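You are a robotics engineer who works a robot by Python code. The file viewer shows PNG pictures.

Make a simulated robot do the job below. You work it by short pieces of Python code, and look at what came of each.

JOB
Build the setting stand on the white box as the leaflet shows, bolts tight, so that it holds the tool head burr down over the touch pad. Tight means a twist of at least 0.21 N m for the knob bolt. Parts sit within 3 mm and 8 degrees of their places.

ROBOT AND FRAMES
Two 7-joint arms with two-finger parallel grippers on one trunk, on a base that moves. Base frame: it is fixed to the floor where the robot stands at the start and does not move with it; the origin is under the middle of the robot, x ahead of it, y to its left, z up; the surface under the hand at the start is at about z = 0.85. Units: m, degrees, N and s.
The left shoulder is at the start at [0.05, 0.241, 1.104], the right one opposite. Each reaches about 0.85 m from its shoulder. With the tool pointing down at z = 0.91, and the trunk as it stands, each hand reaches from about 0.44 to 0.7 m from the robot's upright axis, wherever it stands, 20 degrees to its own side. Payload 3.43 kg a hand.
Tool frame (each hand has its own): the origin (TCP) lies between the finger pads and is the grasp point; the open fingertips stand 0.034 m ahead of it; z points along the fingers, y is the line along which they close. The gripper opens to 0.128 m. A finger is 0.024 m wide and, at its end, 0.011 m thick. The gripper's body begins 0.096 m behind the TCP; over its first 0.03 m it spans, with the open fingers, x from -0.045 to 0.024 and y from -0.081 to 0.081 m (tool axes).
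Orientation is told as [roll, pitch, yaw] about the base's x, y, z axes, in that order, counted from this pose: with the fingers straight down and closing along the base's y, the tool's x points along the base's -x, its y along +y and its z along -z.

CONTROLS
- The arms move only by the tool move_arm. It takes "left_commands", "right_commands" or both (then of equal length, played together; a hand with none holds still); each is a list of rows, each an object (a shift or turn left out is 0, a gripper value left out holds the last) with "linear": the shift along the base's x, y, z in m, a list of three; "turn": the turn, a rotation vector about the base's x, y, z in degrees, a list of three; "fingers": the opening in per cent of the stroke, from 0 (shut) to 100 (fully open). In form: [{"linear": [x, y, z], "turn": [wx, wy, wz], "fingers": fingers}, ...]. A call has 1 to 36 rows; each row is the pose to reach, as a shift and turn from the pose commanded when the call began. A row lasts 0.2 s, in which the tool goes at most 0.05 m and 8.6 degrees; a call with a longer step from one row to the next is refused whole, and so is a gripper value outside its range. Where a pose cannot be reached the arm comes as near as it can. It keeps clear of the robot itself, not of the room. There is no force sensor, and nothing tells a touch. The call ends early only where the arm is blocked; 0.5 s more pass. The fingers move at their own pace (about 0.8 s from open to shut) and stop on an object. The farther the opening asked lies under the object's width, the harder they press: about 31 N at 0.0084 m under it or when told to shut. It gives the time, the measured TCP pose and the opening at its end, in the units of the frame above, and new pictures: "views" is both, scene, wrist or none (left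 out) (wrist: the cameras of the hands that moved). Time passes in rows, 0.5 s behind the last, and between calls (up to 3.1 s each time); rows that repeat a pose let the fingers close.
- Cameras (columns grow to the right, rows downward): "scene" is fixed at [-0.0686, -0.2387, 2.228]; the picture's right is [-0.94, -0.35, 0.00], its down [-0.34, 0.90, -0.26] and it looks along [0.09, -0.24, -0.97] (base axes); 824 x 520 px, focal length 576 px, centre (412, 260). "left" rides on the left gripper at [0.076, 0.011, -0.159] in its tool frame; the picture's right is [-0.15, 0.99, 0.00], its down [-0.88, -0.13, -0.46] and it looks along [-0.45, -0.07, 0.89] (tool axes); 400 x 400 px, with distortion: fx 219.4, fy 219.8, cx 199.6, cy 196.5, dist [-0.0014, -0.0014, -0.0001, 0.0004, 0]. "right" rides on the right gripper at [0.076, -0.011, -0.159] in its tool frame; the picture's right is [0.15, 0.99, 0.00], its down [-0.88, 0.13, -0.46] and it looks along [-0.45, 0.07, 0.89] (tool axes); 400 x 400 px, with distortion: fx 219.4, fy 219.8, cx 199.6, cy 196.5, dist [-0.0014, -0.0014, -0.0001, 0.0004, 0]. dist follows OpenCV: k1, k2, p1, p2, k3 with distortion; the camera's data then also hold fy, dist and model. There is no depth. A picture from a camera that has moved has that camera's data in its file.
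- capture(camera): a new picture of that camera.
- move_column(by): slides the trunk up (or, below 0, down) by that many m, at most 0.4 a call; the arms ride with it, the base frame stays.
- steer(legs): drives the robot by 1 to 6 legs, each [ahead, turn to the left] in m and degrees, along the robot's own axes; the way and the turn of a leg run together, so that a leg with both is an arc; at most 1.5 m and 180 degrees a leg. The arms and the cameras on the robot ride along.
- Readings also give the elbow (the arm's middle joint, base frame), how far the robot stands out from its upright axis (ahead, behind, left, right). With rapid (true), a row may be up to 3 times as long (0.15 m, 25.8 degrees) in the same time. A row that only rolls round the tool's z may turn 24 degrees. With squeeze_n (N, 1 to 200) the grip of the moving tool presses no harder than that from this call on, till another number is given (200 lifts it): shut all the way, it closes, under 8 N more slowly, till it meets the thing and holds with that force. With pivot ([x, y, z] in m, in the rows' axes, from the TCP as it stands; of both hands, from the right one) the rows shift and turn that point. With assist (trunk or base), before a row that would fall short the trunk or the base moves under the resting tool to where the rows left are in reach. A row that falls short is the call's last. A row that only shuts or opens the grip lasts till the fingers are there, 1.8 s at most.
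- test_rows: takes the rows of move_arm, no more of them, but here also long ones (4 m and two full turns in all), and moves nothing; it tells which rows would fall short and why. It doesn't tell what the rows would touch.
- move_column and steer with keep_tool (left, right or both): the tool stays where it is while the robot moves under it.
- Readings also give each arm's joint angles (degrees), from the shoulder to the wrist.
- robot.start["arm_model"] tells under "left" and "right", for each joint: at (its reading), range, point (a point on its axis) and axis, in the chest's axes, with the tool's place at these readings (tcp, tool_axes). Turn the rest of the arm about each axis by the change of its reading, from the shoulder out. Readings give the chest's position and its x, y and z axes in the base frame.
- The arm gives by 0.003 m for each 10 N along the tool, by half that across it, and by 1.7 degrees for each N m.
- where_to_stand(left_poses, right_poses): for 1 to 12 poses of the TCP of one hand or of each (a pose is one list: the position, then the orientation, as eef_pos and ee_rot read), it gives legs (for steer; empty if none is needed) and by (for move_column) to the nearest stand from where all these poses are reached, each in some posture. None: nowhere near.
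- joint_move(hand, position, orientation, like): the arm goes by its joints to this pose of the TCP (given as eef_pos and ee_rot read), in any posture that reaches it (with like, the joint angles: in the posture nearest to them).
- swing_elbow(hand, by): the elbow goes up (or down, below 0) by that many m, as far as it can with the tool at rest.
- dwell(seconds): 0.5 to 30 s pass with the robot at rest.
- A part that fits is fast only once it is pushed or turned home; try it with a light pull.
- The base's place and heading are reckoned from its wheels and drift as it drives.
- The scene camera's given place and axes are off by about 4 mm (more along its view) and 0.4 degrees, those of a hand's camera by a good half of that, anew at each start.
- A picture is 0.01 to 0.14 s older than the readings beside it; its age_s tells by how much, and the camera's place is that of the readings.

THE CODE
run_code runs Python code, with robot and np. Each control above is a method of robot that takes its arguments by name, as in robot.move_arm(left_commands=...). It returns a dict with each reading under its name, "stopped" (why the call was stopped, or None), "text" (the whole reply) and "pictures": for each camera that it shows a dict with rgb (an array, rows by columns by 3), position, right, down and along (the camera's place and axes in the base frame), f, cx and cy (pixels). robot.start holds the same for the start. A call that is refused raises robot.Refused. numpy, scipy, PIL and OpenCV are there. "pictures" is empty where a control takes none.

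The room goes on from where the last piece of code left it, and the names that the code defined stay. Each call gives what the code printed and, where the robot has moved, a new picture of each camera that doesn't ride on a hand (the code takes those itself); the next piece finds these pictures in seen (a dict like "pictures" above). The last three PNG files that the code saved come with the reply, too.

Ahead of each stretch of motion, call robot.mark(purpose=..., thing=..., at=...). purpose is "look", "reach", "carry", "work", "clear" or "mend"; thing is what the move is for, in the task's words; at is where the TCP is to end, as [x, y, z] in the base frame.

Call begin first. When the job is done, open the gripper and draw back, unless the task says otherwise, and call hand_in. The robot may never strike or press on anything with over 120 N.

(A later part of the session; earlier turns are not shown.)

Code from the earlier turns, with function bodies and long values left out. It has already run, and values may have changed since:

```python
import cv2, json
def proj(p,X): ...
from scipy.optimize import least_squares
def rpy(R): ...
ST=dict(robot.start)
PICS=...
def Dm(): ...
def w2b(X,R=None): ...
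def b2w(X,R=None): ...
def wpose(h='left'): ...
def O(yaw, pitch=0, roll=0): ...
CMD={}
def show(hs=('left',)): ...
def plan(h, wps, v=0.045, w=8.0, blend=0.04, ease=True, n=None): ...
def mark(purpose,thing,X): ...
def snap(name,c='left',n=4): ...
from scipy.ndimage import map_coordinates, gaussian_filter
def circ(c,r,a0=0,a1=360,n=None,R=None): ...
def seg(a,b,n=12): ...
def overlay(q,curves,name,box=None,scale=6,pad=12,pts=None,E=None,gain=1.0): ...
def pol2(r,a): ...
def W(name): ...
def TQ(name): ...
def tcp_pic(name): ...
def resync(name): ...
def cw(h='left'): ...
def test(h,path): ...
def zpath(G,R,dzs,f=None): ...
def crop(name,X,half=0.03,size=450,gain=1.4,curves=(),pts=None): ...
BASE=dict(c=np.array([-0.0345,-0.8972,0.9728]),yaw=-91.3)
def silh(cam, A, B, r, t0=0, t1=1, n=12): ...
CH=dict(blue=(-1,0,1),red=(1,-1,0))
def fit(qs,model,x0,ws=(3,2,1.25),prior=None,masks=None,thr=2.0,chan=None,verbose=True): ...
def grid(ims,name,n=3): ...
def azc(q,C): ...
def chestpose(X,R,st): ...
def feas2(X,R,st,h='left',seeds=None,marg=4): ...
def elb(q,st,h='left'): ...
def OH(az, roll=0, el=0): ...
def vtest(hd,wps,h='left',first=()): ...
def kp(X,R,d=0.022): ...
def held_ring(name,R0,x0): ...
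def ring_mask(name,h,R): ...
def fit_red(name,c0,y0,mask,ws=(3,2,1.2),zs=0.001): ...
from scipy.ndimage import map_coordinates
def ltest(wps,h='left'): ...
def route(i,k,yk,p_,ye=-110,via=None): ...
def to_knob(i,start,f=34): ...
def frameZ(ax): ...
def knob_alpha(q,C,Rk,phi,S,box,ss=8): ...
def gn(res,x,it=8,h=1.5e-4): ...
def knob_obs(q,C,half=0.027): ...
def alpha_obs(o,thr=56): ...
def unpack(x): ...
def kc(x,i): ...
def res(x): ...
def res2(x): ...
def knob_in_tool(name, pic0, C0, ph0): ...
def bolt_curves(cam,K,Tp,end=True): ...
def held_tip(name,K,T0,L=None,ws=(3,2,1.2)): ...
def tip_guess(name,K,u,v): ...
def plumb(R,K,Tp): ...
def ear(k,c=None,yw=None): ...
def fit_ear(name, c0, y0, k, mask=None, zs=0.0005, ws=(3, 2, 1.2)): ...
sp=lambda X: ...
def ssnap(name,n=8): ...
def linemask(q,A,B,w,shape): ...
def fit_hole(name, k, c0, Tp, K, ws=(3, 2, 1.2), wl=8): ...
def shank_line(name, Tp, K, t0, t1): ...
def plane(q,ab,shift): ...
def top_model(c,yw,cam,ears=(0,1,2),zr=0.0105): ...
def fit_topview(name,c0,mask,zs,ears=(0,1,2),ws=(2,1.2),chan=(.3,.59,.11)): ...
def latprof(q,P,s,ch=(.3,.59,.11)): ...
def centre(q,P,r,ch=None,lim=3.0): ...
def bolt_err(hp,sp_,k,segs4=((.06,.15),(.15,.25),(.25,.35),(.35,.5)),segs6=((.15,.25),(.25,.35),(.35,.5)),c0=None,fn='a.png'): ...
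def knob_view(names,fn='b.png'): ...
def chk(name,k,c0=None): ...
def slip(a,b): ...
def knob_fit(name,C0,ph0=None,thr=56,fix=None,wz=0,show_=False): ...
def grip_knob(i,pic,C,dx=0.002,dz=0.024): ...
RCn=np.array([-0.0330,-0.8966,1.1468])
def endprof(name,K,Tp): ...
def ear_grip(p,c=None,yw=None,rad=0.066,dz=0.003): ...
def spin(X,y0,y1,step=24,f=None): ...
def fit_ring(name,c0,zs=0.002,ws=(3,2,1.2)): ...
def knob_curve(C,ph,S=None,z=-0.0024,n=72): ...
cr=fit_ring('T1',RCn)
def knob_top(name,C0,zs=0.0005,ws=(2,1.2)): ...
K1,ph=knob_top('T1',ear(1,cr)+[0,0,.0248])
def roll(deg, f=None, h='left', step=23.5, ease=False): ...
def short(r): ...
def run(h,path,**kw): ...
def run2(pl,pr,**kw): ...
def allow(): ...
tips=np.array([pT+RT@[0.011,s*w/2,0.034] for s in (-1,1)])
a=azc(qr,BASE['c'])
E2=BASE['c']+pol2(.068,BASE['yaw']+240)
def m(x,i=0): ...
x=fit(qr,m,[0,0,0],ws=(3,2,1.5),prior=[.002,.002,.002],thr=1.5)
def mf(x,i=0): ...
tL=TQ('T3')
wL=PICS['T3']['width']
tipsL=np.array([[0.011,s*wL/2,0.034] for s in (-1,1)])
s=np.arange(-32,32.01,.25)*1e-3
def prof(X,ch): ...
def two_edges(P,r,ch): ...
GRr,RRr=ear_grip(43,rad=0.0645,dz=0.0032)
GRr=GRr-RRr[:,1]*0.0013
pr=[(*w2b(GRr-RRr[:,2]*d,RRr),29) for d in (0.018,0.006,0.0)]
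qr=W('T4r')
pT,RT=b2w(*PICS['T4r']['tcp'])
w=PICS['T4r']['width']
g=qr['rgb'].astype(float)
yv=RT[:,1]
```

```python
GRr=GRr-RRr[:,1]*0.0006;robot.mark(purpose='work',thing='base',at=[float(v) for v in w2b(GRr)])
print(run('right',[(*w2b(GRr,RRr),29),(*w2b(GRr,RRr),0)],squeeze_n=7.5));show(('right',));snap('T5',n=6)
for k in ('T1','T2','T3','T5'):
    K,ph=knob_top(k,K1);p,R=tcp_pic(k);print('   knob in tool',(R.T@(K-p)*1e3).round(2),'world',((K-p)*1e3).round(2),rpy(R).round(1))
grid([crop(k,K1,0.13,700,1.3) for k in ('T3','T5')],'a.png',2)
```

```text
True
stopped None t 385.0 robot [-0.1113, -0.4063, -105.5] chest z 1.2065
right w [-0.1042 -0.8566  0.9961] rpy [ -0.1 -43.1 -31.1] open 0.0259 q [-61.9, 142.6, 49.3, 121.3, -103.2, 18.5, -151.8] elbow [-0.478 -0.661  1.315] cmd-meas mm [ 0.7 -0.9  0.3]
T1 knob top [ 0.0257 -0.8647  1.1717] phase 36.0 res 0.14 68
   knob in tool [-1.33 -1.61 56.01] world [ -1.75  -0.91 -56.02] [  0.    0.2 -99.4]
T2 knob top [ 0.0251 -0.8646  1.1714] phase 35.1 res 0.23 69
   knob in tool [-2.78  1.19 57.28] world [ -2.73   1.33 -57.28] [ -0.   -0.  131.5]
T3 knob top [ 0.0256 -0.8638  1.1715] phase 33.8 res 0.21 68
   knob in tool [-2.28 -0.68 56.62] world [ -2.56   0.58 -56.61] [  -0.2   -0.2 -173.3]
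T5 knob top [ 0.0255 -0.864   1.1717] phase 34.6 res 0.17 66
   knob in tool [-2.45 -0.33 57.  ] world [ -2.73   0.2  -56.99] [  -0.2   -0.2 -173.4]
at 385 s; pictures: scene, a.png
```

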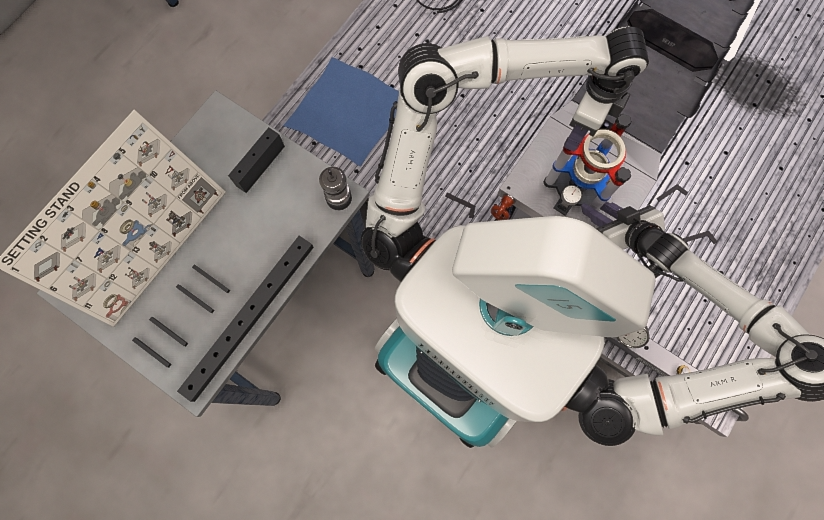

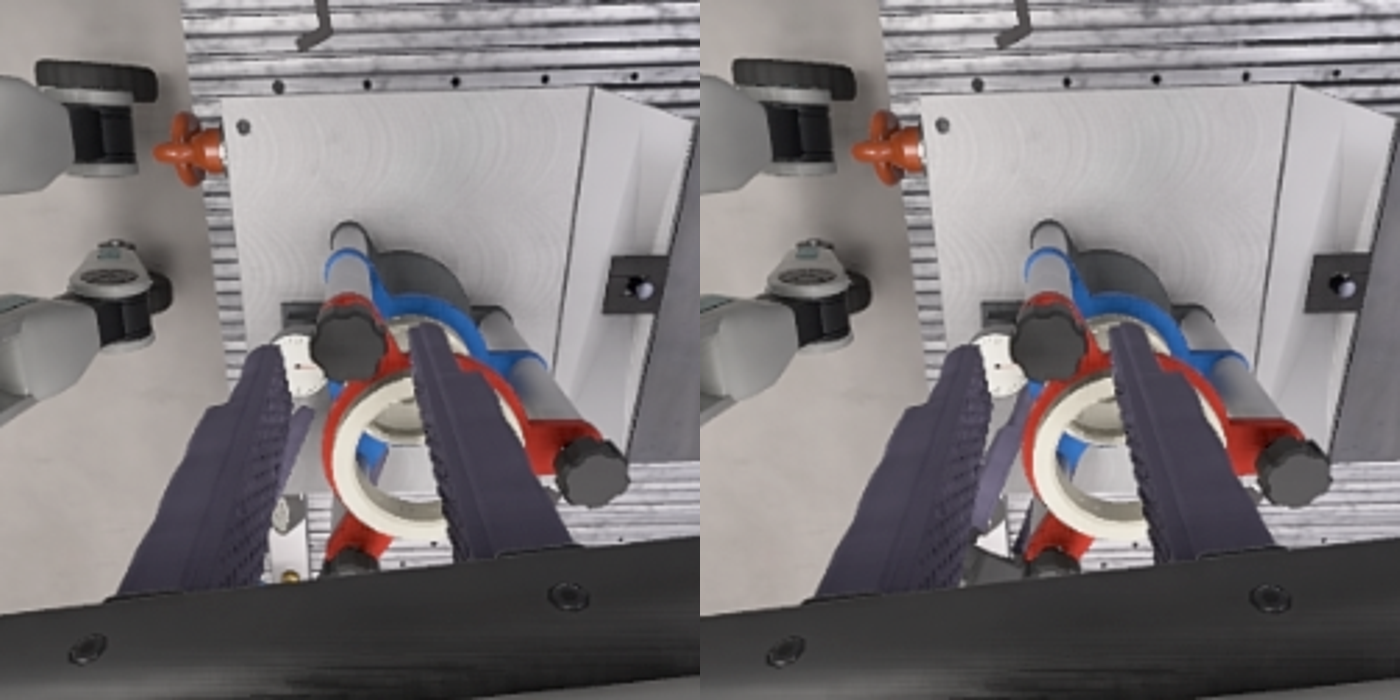

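```python
print(run('right',[(*w2b(GRr,RRr),0)],squeeze_n=200))
resync('T5');p,R=tcp_pic('T5');YAW=rpy(R)[2]%360
GK=np.array([p[0]-0.0015,p[1]+0.0004,1.1469+0.0493]);RV=O(YAW);mark('reach','knob bolt',GK)
print(run('left',zpath(GK,RV,[0.012,0.0],30)+zpath(GK,RV,[0.0],0),squeeze_n=20));snap('T6',n=6);show(('left','right'))
def held_knob(name,z0=None,zs=0.003):
    p,R=tcp_pic(name);h=HKN.copy() if z0 is None else np.array([-0.001,0,z0]);K,ph=knob_top(name,p+R@h,zs=zs);hh=R.T@(K-p)
    c=fit_ring(name,RCn,ws=(3,2,1.2));print('   in tool',(hh*1e3).round(2),'phase rel. tool',round((ph-rpy(R)[2])%60,1),'yaw',rpy(R)[2].round(1),'top above plate',round((K[2]-c[2])*1e3,2),'J7',ST['left_joint angles'][6]);return hh
HKN=held_knob('T6',0.0245)
mark('work','knob bolt',GK)
print(run('left',zpath(GK,RV,[-0.0012])));print(run('left',roll(-160)));snap('T7',n=6);show(('left','right'));held_knob('T7')
grid([overlay(W(k),[],None,box=(160,135,240,215),scale=9,gain=1.8) for k in ('T6','T7')],'a.png',2)
```

```text
True
True
stopped None t 387.0 robot [-0.1113, -0.4063, -105.5] chest z 1.2065
left w [ 0.0259 -0.8645  1.1948] rpy [  -0.3    0.2 -173.4] open 0.0287 q [144.9, 16.4, -127.8, 85.2, -36.7, 84.3, 148.9] elbow [ 0.256 -0.676  1.447] cmd-meas mm [0.8 0.7 1.4]
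right w [-0.1042 -0.8566  0.9961] rpy [ -0.1 -43.1 -31. ] open 0.026 q [-61.8, 142.6, 49.2, 121.3, -102.9, 18.4, -152.2] elbow [-0.476 -0.655  1.317] cmd-meas mm [ 0.7 -0.9  0.3]
T6 knob top [ 0.0245 -0.864   1.1679] phase 34.2 res 0.15 48
fit [-0.0325 -0.8971  1.1462] n 29 med px 0.09
   in tool [-2.55 -0.28 26.93] phase rel. tool 27.6 yaw -173.4 top above plate 21.67 J7 148.9
True
True
stopped None t 389.2 robot [-0.1113, -0.4063, -105.5] chest z 1.2058
left w [ 0.026  -0.8643  1.1944] rpy [-0.2  0.  26.4] open 0.0287 q [125.4, 24.6, -98.1, 85.8, -58.7, 99.2, 2.7] elbow [ 0.291 -0.732  1.372] cmd-meas mm [0.7 0.4 0.6]
right w [-0.1042 -0.8566  0.9961] rpy [ -0.1 -43.2 -31. ] open 0.026 q [-61.7, 142.6, 49.2, 121.2, -102.5, 18.3, -152.5] elbow [-0.479 -0.656  1.319] cmd-meas mm [ 0.7 -0.9  0.3]
T7 knob top [ 0.028  -0.8626  1.1691] phase 54.4 res 0.12 43
fit [-0.0332 -0.8964  1.147 ] n 120 med px 0.07
   in tool [-2.15 -0.01 25.89] phase rel. tool 28.1 yaw 26.3 top above plate 22.12 J7 2.7
at 389 s; pictures: scene, a.png
```

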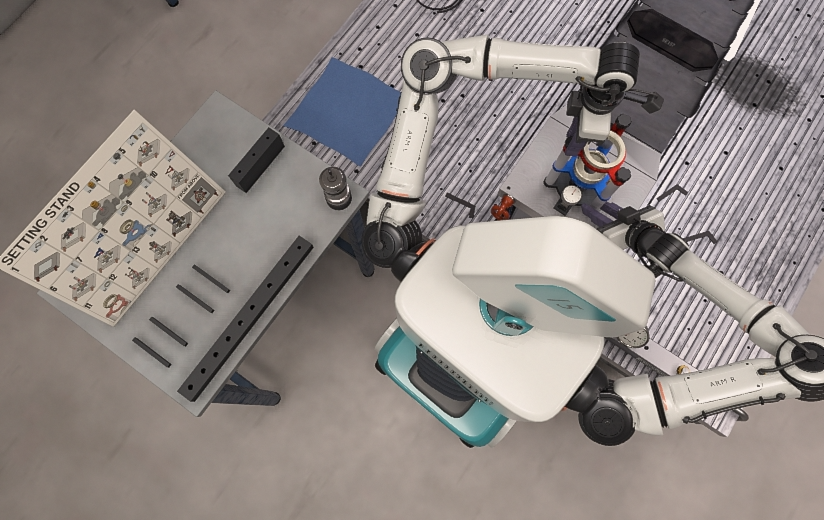

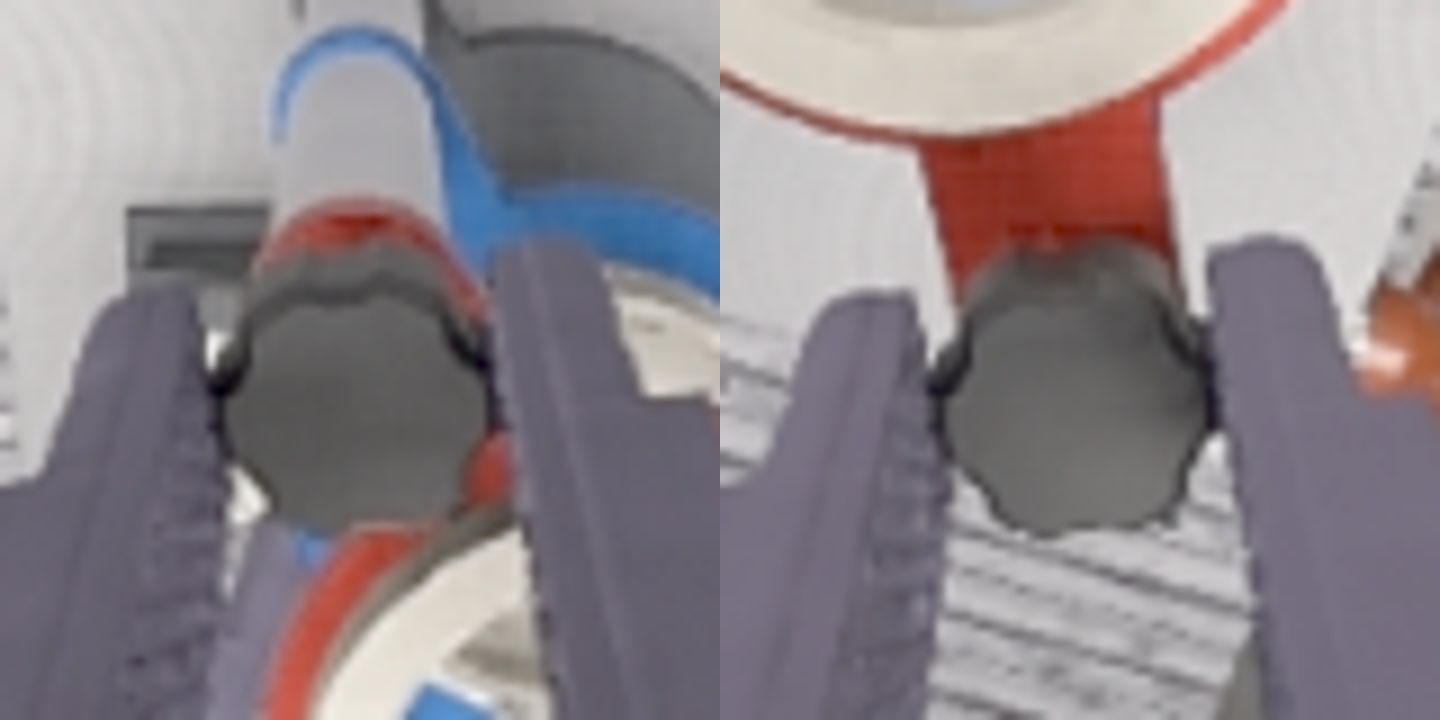

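```python
print(run('left',roll(-165)));snap('T8',n=6);show(('left','right'));held_knob('T8');allow()
grid([overlay(W(k),[],None,box=(160,135,240,215),scale=9,gain=1.8) for k in ('T7','T8')],'a.png',2)
```

```text
True
stopped None t 391.2 robot [-0.1113, -0.4063, -105.5] chest z 1.2051
left w [ 0.0257 -0.8646  1.1946] rpy [  -0.3    0.2 -138.6] open 0.0287 q [117.8, 24.6, -87.4, 85.1, -65.1, 105.8, -159.1] elbow [ 0.286 -0.752  1.342] cmd-meas mm [1.  0.8 0.4]
right w [-0.1042 -0.8566  0.9961] rpy [ -0.2 -43.2 -31. ] open 0.026 q [-61.6, 142.6, 49.2, 121.3, -102.4, 18.3, -152.5] elbow [-0.479 -0.656  1.319] cmd-meas mm [ 0.7 -0.9  0.3]
T8 knob top [ 0.0251 -0.866   1.1674] phase 10.2 res 0.13 51
fit [-0.0322 -0.898   1.1468] n 12 med px 0.09
   in tool [-2.52 -0.06 26.7 ] phase rel. tool 28.9 yaw -138.8 top above plate 20.63 J7 -159.1
["left joints allow a turn about the tool's z of: [10.0, -360.0]"]
at 391 s; pictures: scene, a.png
```

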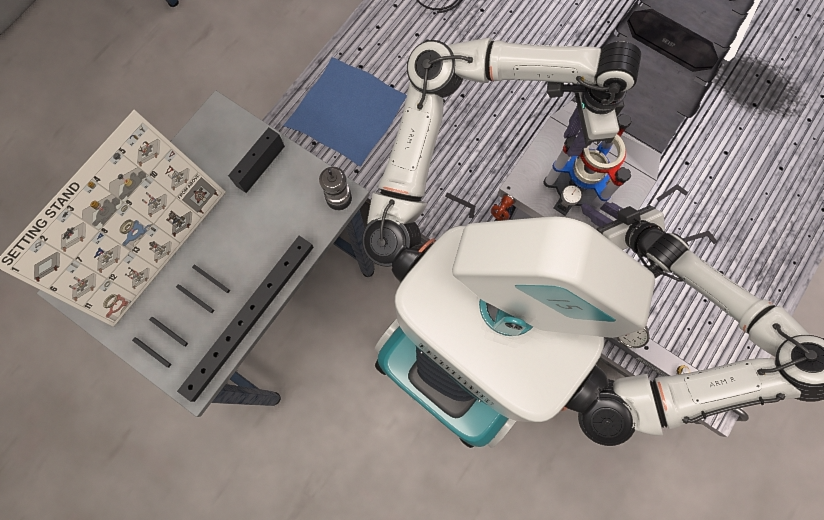

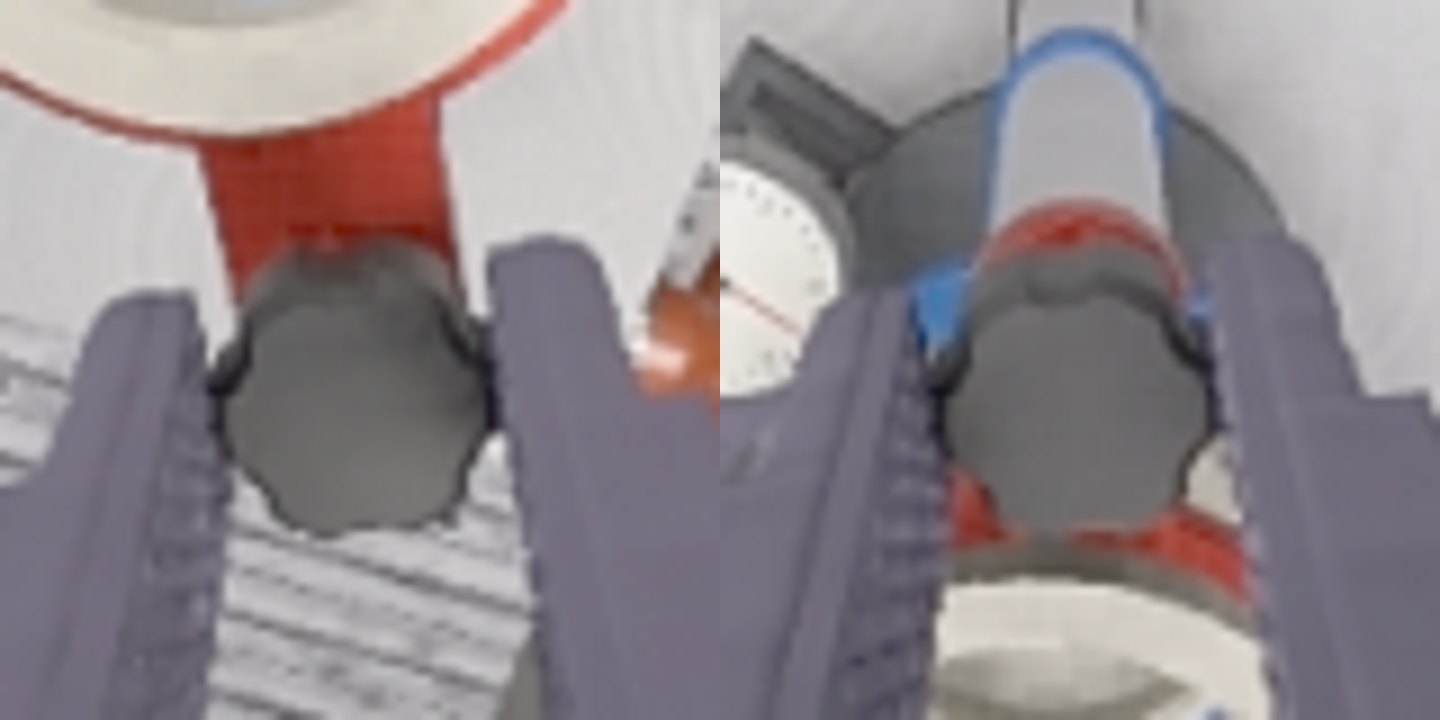

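```python
def rewind(deg,G,sq=None,dz=0.0012):
    p,R=CMD['left'];up=w2b(G)
    path=[(up,R,30)];keep=CMD['left'];CMD['left']=(up,R);path+=roll(deg,30);CMD['left']=keep
    path+=[(up,path[-1][1],0),(up-[0,0,dz],path[-1][1],0)]
    return run('left',path,**({} if sq is None else dict(squeeze_n=sq)))
def earfit(name,k):
    # knob top and the ear's rim, both at fixed heights: their offset along the view shows the knob's height
    q=W(name);p,R=tcp_pic(name);K,ph=knob_top(name,np.r_[(p+R@[-.001,0,.025])[:2],1.1717],zs=1e-5);X=np.r_[K[:2],1.1469];a=azc(q,X)
    m=lambda x,i=0:[circ([x[0],x[1],1.1469-.006],.0129,a-50,a+50,n=30)]
    x=fit(q,m,X[:2],ws=(3,2,1.2),chan=CH['red'],thr=8,verbose=False);u=pol2(1,a)[:2];r=q['position']-K
    d=(K[:2]-x)@u;print('   knob-ear along view mm',round(d*1e3,2),'=> height change',round(-d*r[2]/np.hypot(*r[:2])*1e3,2));return d
print(rewind(325,GK));snap('T9',n=8);held_knob('T9')
for k in ('T5','T6','T8','T9'): earfit(k,1)
print(run('left',roll(-160)));snap('T10',n=6);show(('left','right'));held_knob('T10')
grid([overlay(W(k),[],None,box=(160,135,240,215),scale=7,gain=1.8) for k in ('T6','T9','T10')],'a.png',3)
```

```text
True
T9 knob top [ 0.0238 -0.8641  1.1676] phase 10.8 res 0.11 48
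fit [-0.0334 -0.897   1.1461] n 30 med px 0.09
   in tool [-1.89 -0.17 27.31] phase rel. tool 4.6 yaw -173.8 top above plate 21.48 J7 149.1
T5 knob top [ 0.0255 -0.8639  1.1717] phase 34.4 res 0.15 64
   knob-ear along view mm -0.53 => height change 1.4
T6 knob top [ 0.026  -0.8644  1.1717] phase 35.1 res 0.18 46
   knob-ear along view mm -0.76 => height change 1.77
T8 knob top [ 0.0264 -0.8649  1.1717] phase 9.6 res 0.27 47
   knob-ear along view mm -0.35 => height change 0.82
T9 knob top [ 0.0255 -0.864   1.1717] phase 11.2 res 0.21 47
   knob-ear along view mm -0.43 => height change 0.99
True
stopped None t 397.6 robot [-0.1113, -0.4063, -105.5] chest z 1.2057
left w [ 0.0268 -0.8641  1.1952] rpy [ 0.   0.1 26.5] open 0.029 q [124.9, 24.7, -97.4, 85.6, -58.9, 99.6, 2.8] elbow [ 0.289 -0.733  1.37 ] cmd-meas mm [-0.1  0.3 -0.2]
right w [-0.1042 -0.8566  0.9961] rpy [ -0.1 -43.2 -31. ] open 0.026 q [-61.6, 142.6, 49.1, 121.2, -102.3, 18.3, -152.7] elbow [-0.475 -0.657  1.315] cmd-meas mm [ 0.7 -0.9  0.3]
T10 knob top [ 0.0281 -0.8626  1.1675] phase 30.4 res 0.09 39
fit [-0.0331 -0.8964  1.1465] n 120 med px 0.07
   in tool [-1.77 -0.18 27.13] phase rel. tool 4.0 yaw 26.4 top above plate 21.09 J7 2.8
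at 398 s; pictures: scene, a.png
```

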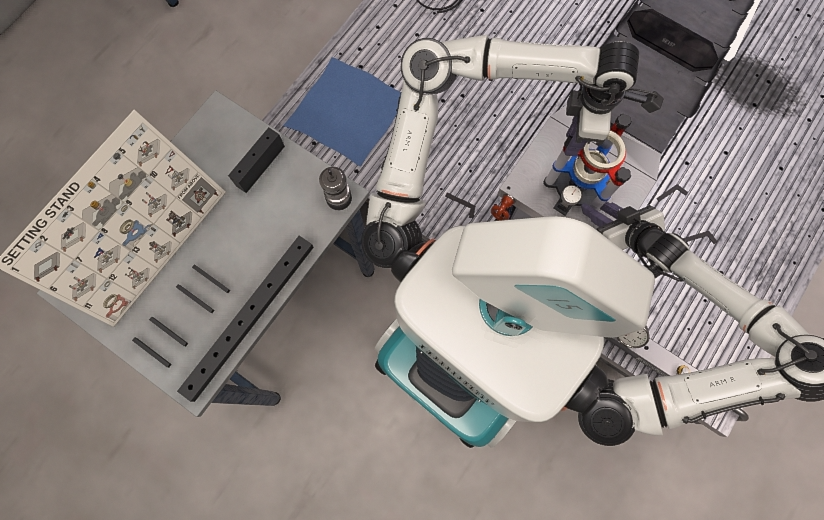

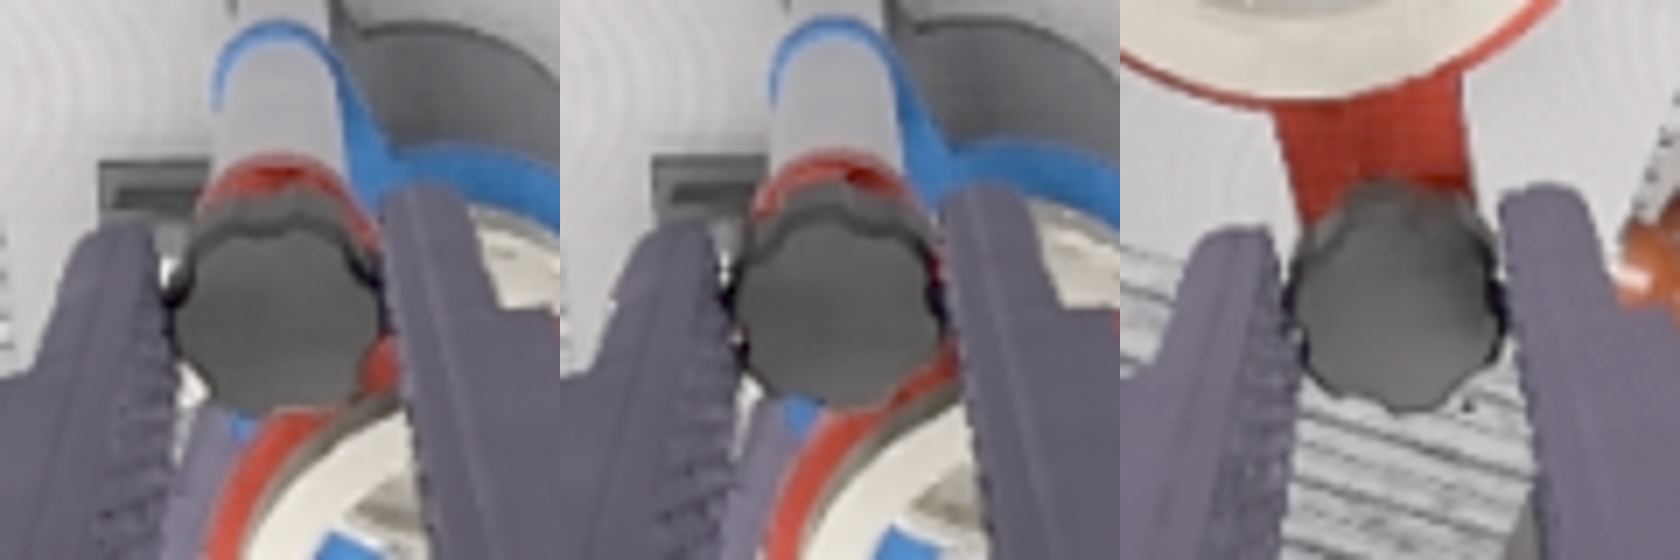

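```python
NT=[10];LOG=[]
def phase(name):
    import io,contextlib
    with contextlib.redirect_stdout(io.StringIO()):
        p,R=tcp_pic(name);K,ph=knob_top(name,p+R@[-.002,0,.027],zs=.003)
    return (ph-rpy(R)[2])%60
def look():
    NT[0]+=1;nm='T%d'%NT[0];snap(nm,n=6);return nm,phase(nm)
def turn(deg,ph0):
    ok=run('left',roll(-deg));nm,ph=look();d=(ph-ph0+30)%60-30;TOT[0]+=deg
    p,R=wpose();lag=(rpy(R)[2]-rpy(cw()[1])[2]+180)%360-180
    print(nm,'total',TOT[0],'slip',round(d,1),'lag deg',round(lag,2),'z',p[2].round(4),'w',ST['left_width'],'J7',ST['left_joint angles'][6],'right',wpose('right')[0].round(4),rpy(wpose('right')[1]).round(1));return ph,d,ok
TOT=[485];ph=phase('T10')
ph,d,ok=turn(165,ph)
if ok and abs(d)<4:
    rewind(325,GK);nm,ph=look();earfit(nm,1)
    for a in (110,110,105):
        ph,d,ok=turn(a,ph)
        if not ok or abs(d)>4: break
grid([overlay(W('T%d'%k),[],None,box=(160,135,240,215),scale=6,gain=1.8) for k in range(max(10,NT[0]-3),NT[0]+1)],'a.png',4)
```

```text
T11 total 650 slip 0.4 lag deg -0.24 z 1.1941 w 0.029 J7 -158.9 right [-0.1042 -0.8566  0.9961] [ -0.1 -43.2 -31. ]
T12 knob top [ 0.026  -0.8644  1.1717] phase 45.2 res 0.2 46
   knob-ear along view mm -0.25 => height change 0.6
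T13 total 760 slip -0.4 lag deg -0.24 z 1.1948 w 0.029 J7 49.9 right [-0.1042 -0.8565  0.996 ] [ -0.1 -43.2 -31. ]
T14 total 870 slip -0.3 lag deg -0.34 z 1.1951 w 0.0287 J7 -54.7 right [-0.1042 -0.8565  0.9961] [ -0.2 -43.2 -30.9]
T15 total 975 slip 1.3 lag deg -0.34 z 1.1937 w 0.0287 J7 -158.8 right [-0.1042 -0.8565  0.9961] [ -0.1 -43.2 -30.9]
at 409 s; pictures: scene, a.png
```

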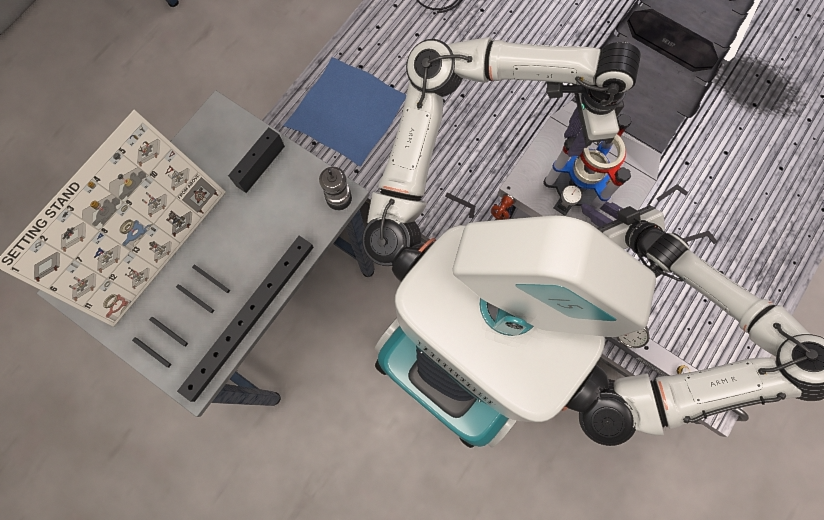

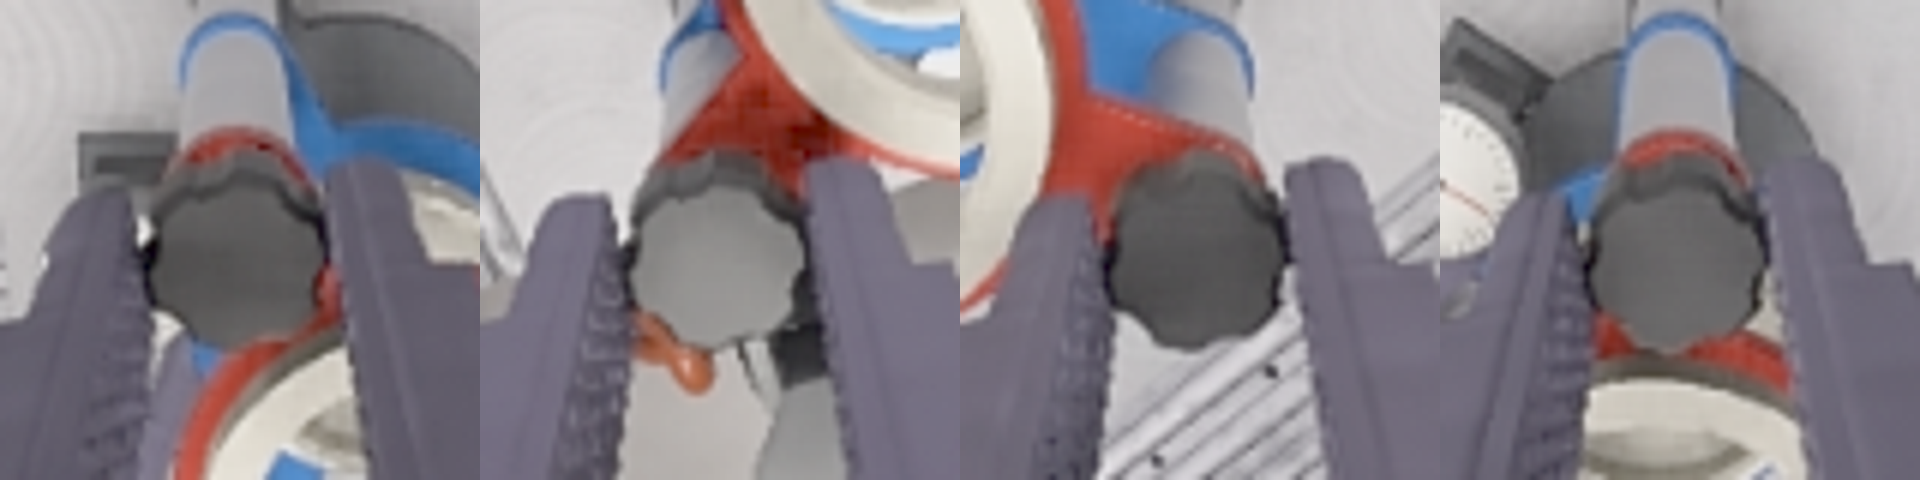

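```python
earfit('T11',1);earfit('T15',1)
rewind(325,GK);nm,ph=look();earfit(nm,1)
for a in (110,110,105):
    ph,d,ok=turn(a,ph)
    if not ok or abs(d)>4: break
grid([overlay(W('T%d'%k),[],None,box=(160,135,240,215),scale=6,gain=1.8) for k in range(max(10,NT[0]-3),NT[0]+1)],'a.png',4)
```

```text
T11 knob top [ 0.0269 -0.8637  1.1717] phase 46.3 res 0.22 44
   knob-ear along view mm -0.04 => height change 0.09
T15 knob top [ 0.0264 -0.863   1.1717] phase 21.1 res 0.21 44
   knob-ear along view mm 0.43 => height change -1.01
T16 knob top [ 0.0265 -0.864   1.1717] phase 22.9 res 0.29 41
   knob-ear along view mm -0.33 => height change 0.78
T17 total 1085 slip 0.4 lag deg -0.34 z 1.1953 w 0.0288 J7 49.7 right [-0.1042 -0.8565  0.996 ] [ -0.1 -43.1 -30.9]
T18 total 1195 slip 1.8 lag deg -0.34 z 1.1953 w 0.0288 J7 -54.7 right [-0.1041 -0.8565  0.9961] [ -0.1 -43.1 -30.9]
T19 total 1300 slip 0.4 lag deg -0.34 z 1.1945 w 0.0288 J7 -158.7 right [-0.1041 -0.8565  0.9961] [ -0.1 -43.1 -30.9]
at 418 s; pictures: scene, a.png
```

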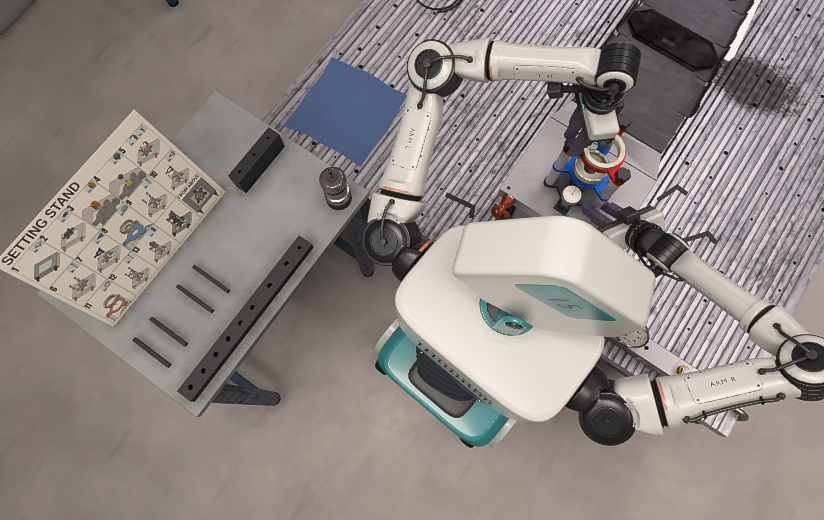

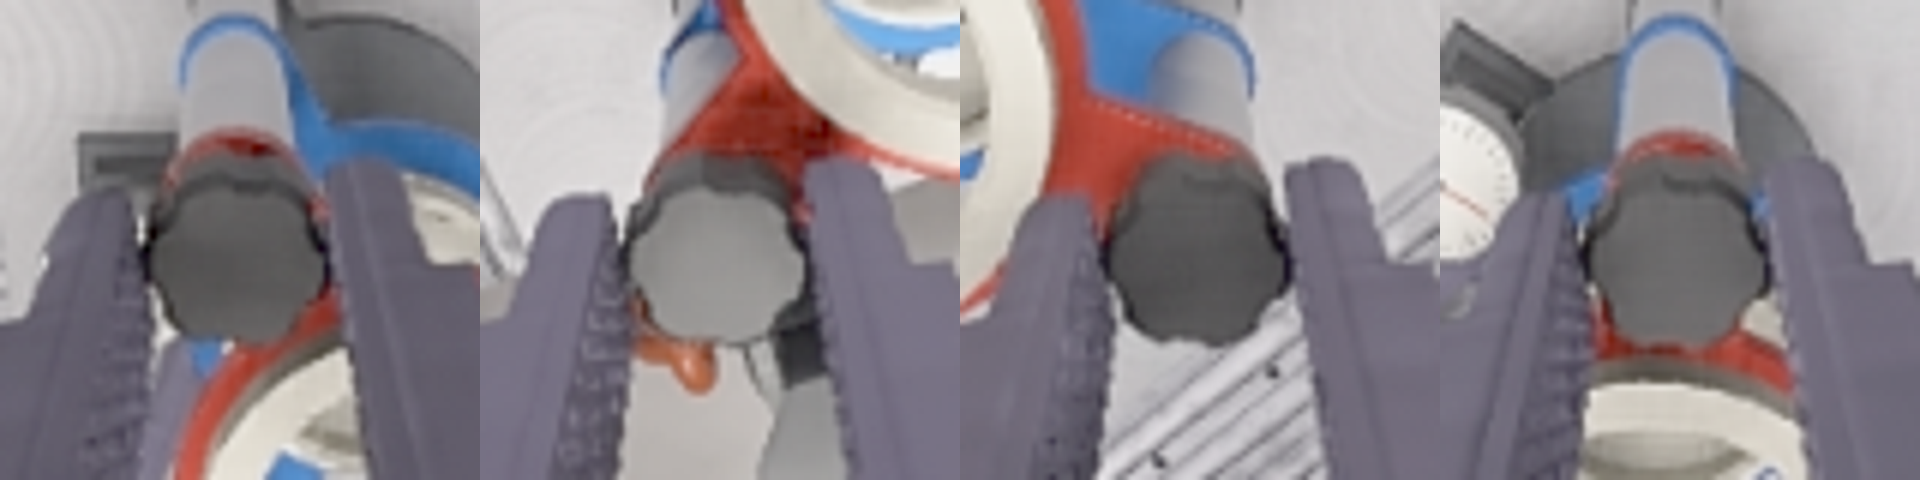

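```python
def flow(a,b,box):
    A,B=[PICS[k]['p']['rgb'].astype(np.float32).mean(2) for k in (a,b)];m=np.zeros((400,400),np.uint8);m[box[1]:box[3],box[0]:box[2]]=1
    w=np.eye(2,3,dtype=np.float32);cc,w=cv2.findTransformECC(A,B,w,cv2.MOTION_AFFINE,(3,100,1e-6),m,3);c=np.array([(box[0]+box[2])/2,(box[1]+box[3])/2,1])
    return (w@c-c[:2]).round(2),round(float(np.degrees(w[1,0]-w[0,1])/2),3),round(float((w[0,0]+w[1,1])/2-1)*100,3)
p0,R0=CMD['left'];mark('work','knob bolt',GK)
run('left',[(p0+[0,0,0.0028],R0,None)]);snap('T20',n=8);show(('left','right'))
for nm,b in (('knob',(188,168,212,192)),('ear rim+spacer',(186,135,214,163)),('far',(20,10,380,120)),('ring',(186,197,214,235))): print(nm,flow('T19','T20',b))
grid([overlay(W(k),[],None,box=(160,125,240,235),scale=8,gain=1.8) for k in ('T19','T20')],'a.png',2);NT[0]=20
```

```text
stopped None t 417.9 robot [-0.1113, -0.4063, -105.5] chest z 1.2067
left w [ 0.025  -0.8648  1.1945] rpy [   0.1    0.  -138.7] open 0.0288 q [117.4, 24.7, -86.9, 85.6, -65.6, 105.8, -158.7] elbow [ 0.289 -0.75   1.339] cmd-meas mm [1.7 1.  3.3]
right w [-0.1041 -0.8565  0.9961] rpy [ -0.1 -43.1 -30.9] open 0.026 q [-61.7, 142.7, 49.1, 121.3, -102.9, 18.3, -152.1] elbow [-0.479 -0.658  1.319] cmd-meas mm [ 0.6 -1.   0.3]
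Traceback (most recent call last):
  File "code169", line 7, in <module>
    for nm,b in (('knob',(188,168,212,192)),('ear rim+spacer',(186,135,214,163)),('far',(20,10,380,120)),('ring',(186,197,214,235))): print(nm,flow('T19','T20',b))
                                                                                                                                               ~~~~^^^^^^^^^^^^^^^
  File "code169", line 3, in flow
    w=np.eye(2,3,dtype=np.float32);cc,w=cv2.findTransformECC(A,B,w,cv2.MOTION_AFFINE,(3,100,1e-6),m,3);c=np.array([(box[0]+box[2])/2,(box[1]+box[3])/2,1])
                                        ~~~~~~~~~~~~~~~~~~~~^^^^^^^^^^^^^^^^^^^^^^^^^^^^^^^^^^^^^^^^^^
cv2.error: OpenCV(4.12.0) /io/opencv/modules/video/src/ecc.cpp:589: error: (-7:Iterations do not converge) The algorithm stopped before its convergence. The correlation is going to be minimized. Images may be uncorrelated or non-overlapped in function 'findTransformECC'
at 418 s; pictures: scene
```

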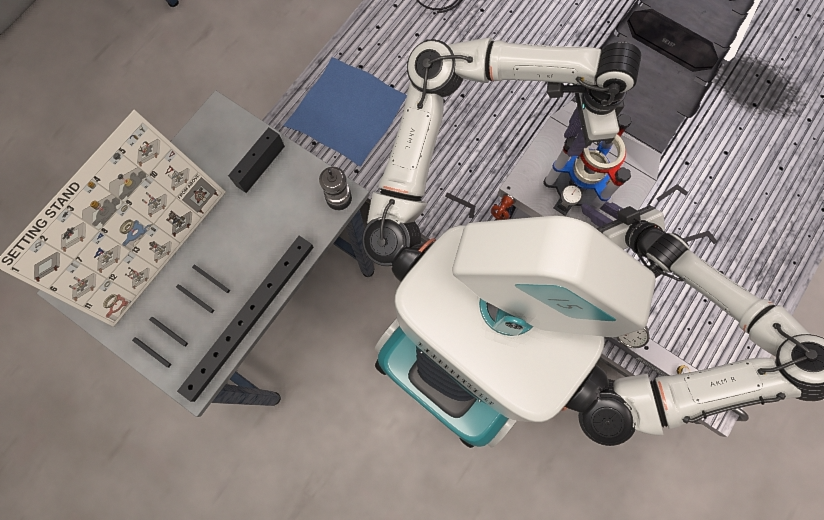

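```python
NT[0]=20
def flow(a,b,box):
    A,B=[gaussian_filter(PICS[k]['p']['rgb'].astype(float).mean(2),0.8) for k in (a,b)];v,u=np.mgrid[box[1]:box[3],box[0]:box[2]].astype(float);cu,cv=u.mean(),v.mean();T=A[box[1]:box[3],box[0]:box[2]]
    def f(x):
        th=x[2]/100;s=x[3]/100;I=map_coordinates(B,[v+x[1]+th*(u-cu)+s*(v-cv),u+x[0]-th*(v-cv)+s*(u-cu)],order=1);return (I*x[4]+x[5]-T).ravel()
    x=least_squares(f,[0.01,0.01,0.01,0.01,1,0],loss='soft_l1',f_scale=3).x;return x[:2].round(2),round(np.degrees(x[2]/100),3),round(x[3],3)
rewind(325,GK);nm,ph=look()
for a in (82,82,82,79):
    ph,d,ok=turn(a,ph)
    if not ok or abs(d)>4: break
grid([overlay(W('T%d'%k),[],None,box=(160,135,240,215),scale=6,gain=1.8) for k in range(max(21,NT[0]-3),NT[0]+1)],'a.png',4)
```

```text
T22 total 1382 slip 1.4 lag deg 0.06 z 1.1955 w 0.0286 J7 76.3 right [-0.1041 -0.8565  0.996 ] [ -0.1 -43.1 -30.9]
T23 total 1464 slip -0.8 lag deg 0.16 z 1.1954 w 0.0286 J7 -0.6 right [-0.1041 -0.8565  0.996 ] [ -0.1 -43.1 -30.9]
T24 total 1546 slip -0.2 lag deg 0.26 z 1.1951 w 0.0287 J7 -80.3 right [-0.1041 -0.8565  0.996 ] [ -0.1 -43.1 -30.9]
T25 total 1625 slip 17.4 lag deg 0.06 z 1.1952 w 0.0289 J7 -158.7 right [-0.1041 -0.8564  0.9961] [ -0.1 -43.1 -30.9]
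at 428 s; pictures: scene, a.png
```

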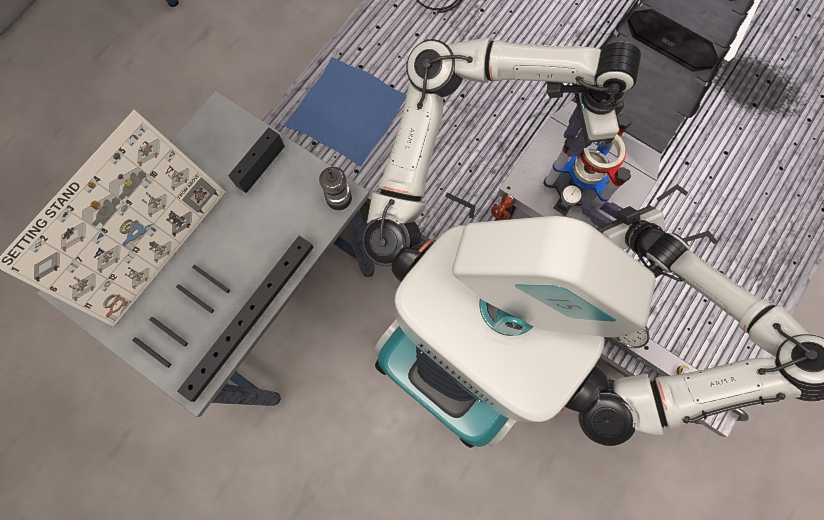

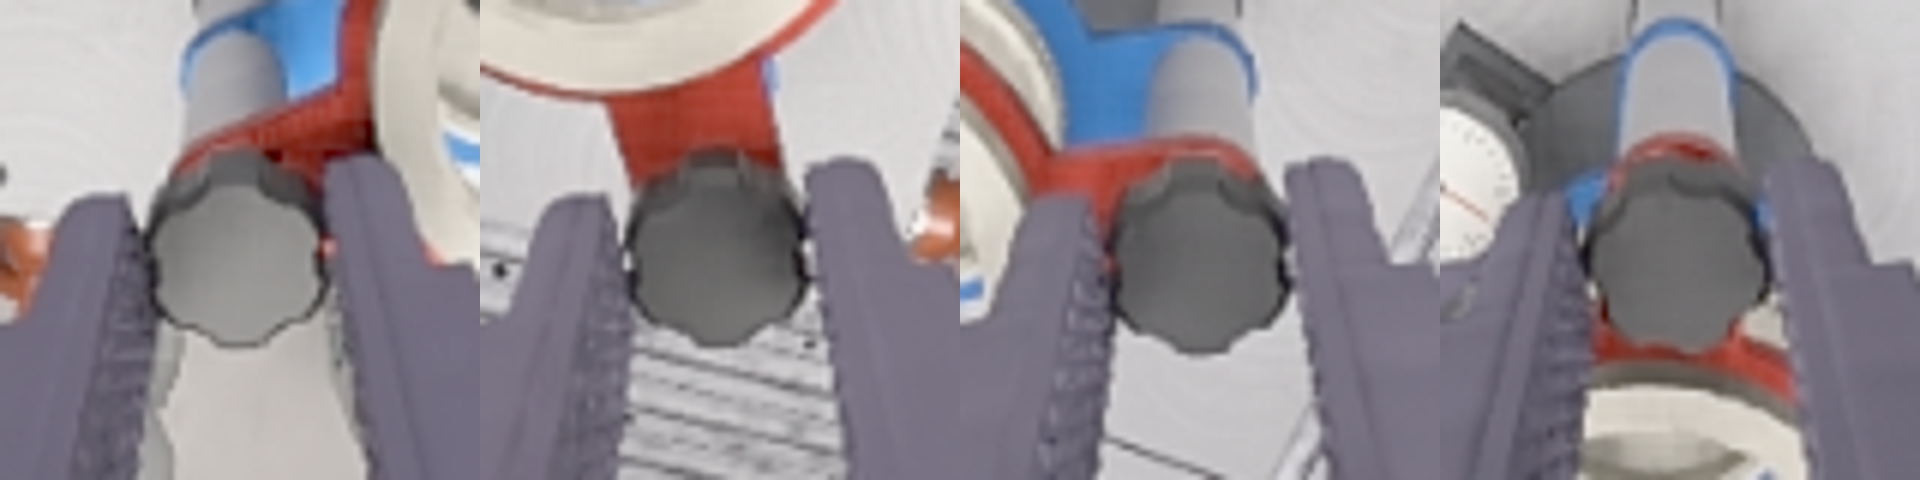

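```python
p0,R0=CMD['left']
run('left',[(p0,R0,30)]);nm,ph_a=look();print('spring back',flow('T25',nm,(20,10,380,120)),ST['left_joint angles'],'knob abs',(ph_a+rpy(wpose()[1])[2])%60)
path=roll(47,30);path+=[(path[-1][0],path[-1][1],0)];run('left',path,squeeze_n=200);nm,ph=look();print('w',ST['left_width'],'knob abs',(ph+rpy(wpose()[1])[2])%60)
ph,d,ok=turn(45,ph);nmL='T%d'%NT[0];print(ST['left_joint angles'],'knob abs',(ph+rpy(wpose()[1])[2])%60)
grid([overlay(W('T%d'%k),[],None,box=(160,135,240,215),scale=6,gain=1.8) for k in range(NT[0]-3,NT[0]+1)],'a.png',4)
```

```text
spring back (array([-0.01,  0.07]), np.float64(-0.133), np.float64(0.019)) [117.7, 24.8, -87.4, 85.6, -65.3, 105.6, -158.8] knob abs 52.52144354685578
w 0.0286 knob abs 53.24880249966138
T28 total 1670 slip -23.7 lag deg 0.66 z 1.1931 w 0.0283 J7 -156.2 right [-0.1041 -0.8564  0.9961] [ -0.1 -43.1 -30.9]
[117.7, 24.5, -87.5, 85.2, -65.2, 105.8, -156.2] knob abs 45.12168952828114
at 431 s; pictures: scene, a.png
```

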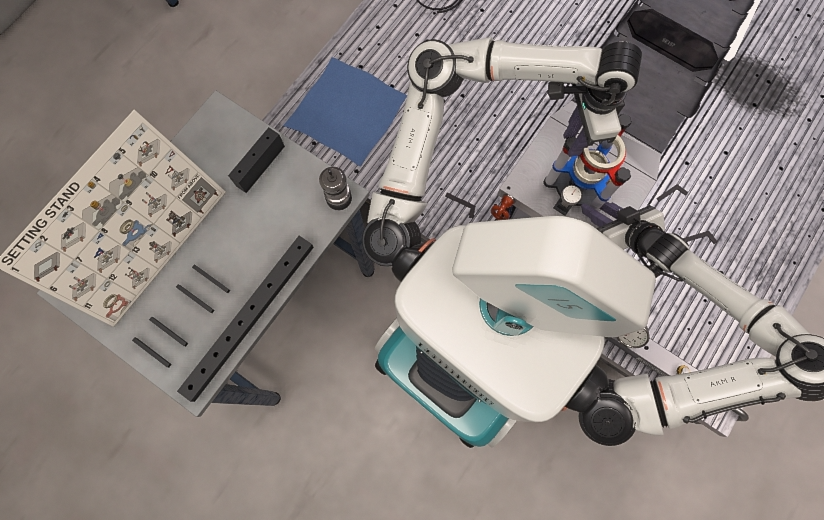

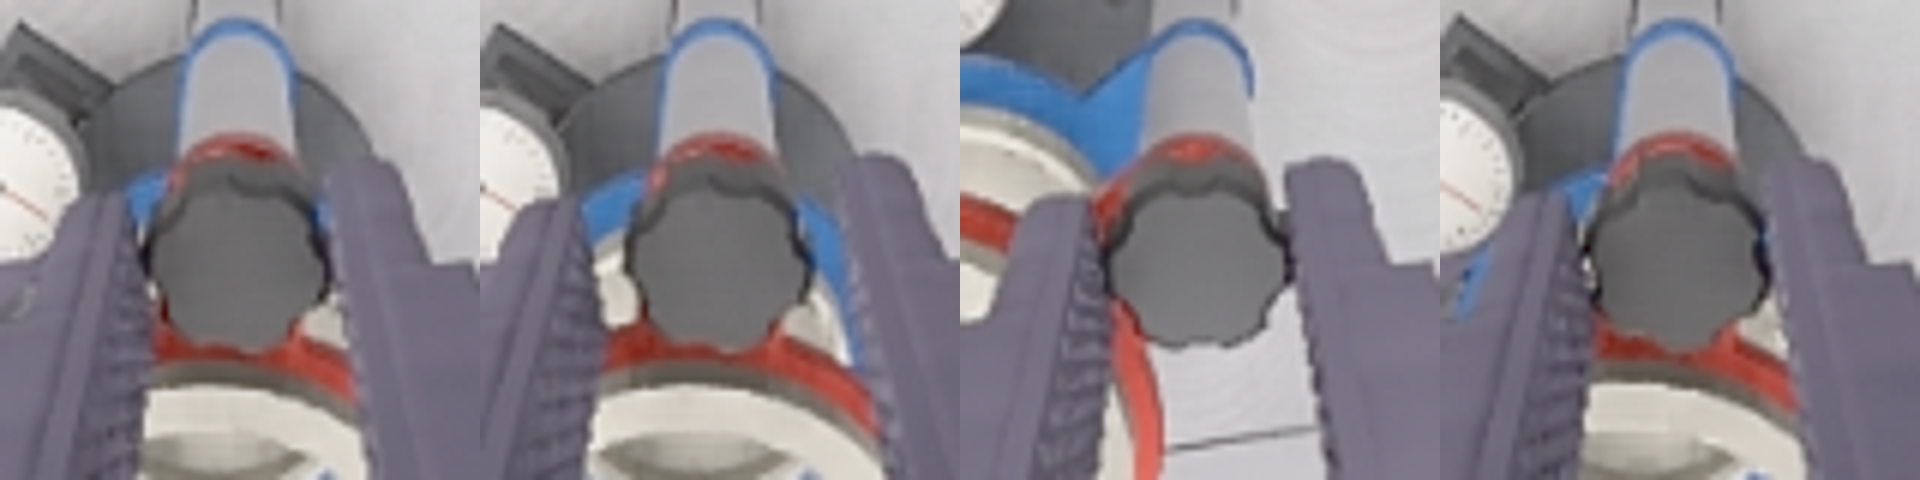

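```python
def release_check(nmL):
    p0,R0=CMD['left'];j=ST['left_joint angles'][6];run('left',[(p0,R0,30)]);nm,ph=look();f=flow(nmL,nm,(20,10,380,120))
    print('spring back in picture',f,'=> about',round(abs(f[1])/0.89/1.7,2),'N m; J7',j,'->',ST['left_joint angles'][6],'knob abs',round((ph+rpy(wpose()[1])[2])%60,1))
mark('clear','knob bolt',GK+[0,0,0.02]);release_check(nmL)
def next_knob(k,yaw1,yaw0=None):
    X=ear(k,cr)*[1,1,0]+[0,0,1.218];here,R=cw();y0=rpy(R)[2];y0=y0-360 if y0>100 else y0;mark('reach','knob bolt',X-[0,0,0.022])
    path=plan('left',[(here*[1,1,0]+[0,0,1.222],O(y0+8),30),(X,O(y0+28),30)],blend=0.012,v=0.04);keep=CMD['left'];CMD['left']=path[-1][:2];path+=roll(yaw1-y0-28,30);CMD['left']=keep
    return test('left',path) and run('left',path)
print(next_knob(0,193));nm,ph=look();show(('left','right'));allow()
K0,ph=knob_top(nm,ear(0,cr)+[0,0,.0248]);p,R=tcp_pic(nm);print((R.T@(K0-p)*1e3).round(2));c=fit_ring(nm,RCn)
overlay(W(nm),knob_top.curves+fit_ring.curves,'a.png',box=(70,90,270,260),scale=5,gain=1.5)
```

```text
spring back in picture (array([ 0.02, -1.23]), np.float64(-0.776), np.float64(0.632)) => about 0.51 N m; J7 -156.2 -> -156.5 knob abs 45.3
every row is in reach
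True
stopped None t 435.6 robot [-0.1113, -0.4063, -105.5] chest z 1.2077
left w [-0.0366 -0.9665  1.217 ] rpy [   0.1    0.3 -167. ] open 0.0387 q [126.0, -3.3, -120.5, 37.6, -44.0, 101.5, 143.3] elbow [ 0.14  -0.734  1.382] cmd-meas mm [2.  1.9 1. ]
right w [-0.1041 -0.8564  0.996 ] rpy [ -0.1 -43.1 -30.9] open 0.026 q [-61.9, 142.7, 49.1, 121.2, -103.2, 18.3, -152.0] elbow [-0.477 -0.658  1.316] cmd-meas mm [ 0.6 -1.1  0.4]
["left joints allow a turn about the tool's z of: [320.0, -30.0]"]
T30 knob top [-0.035  -0.9657  1.1716] phase 13.5 res 0.18 64
[-0.84  0.3  46.41]
fit [-0.0324 -0.8979  1.1477] n 89 med px 0.05
at 436 s; pictures: scene, a.png
```

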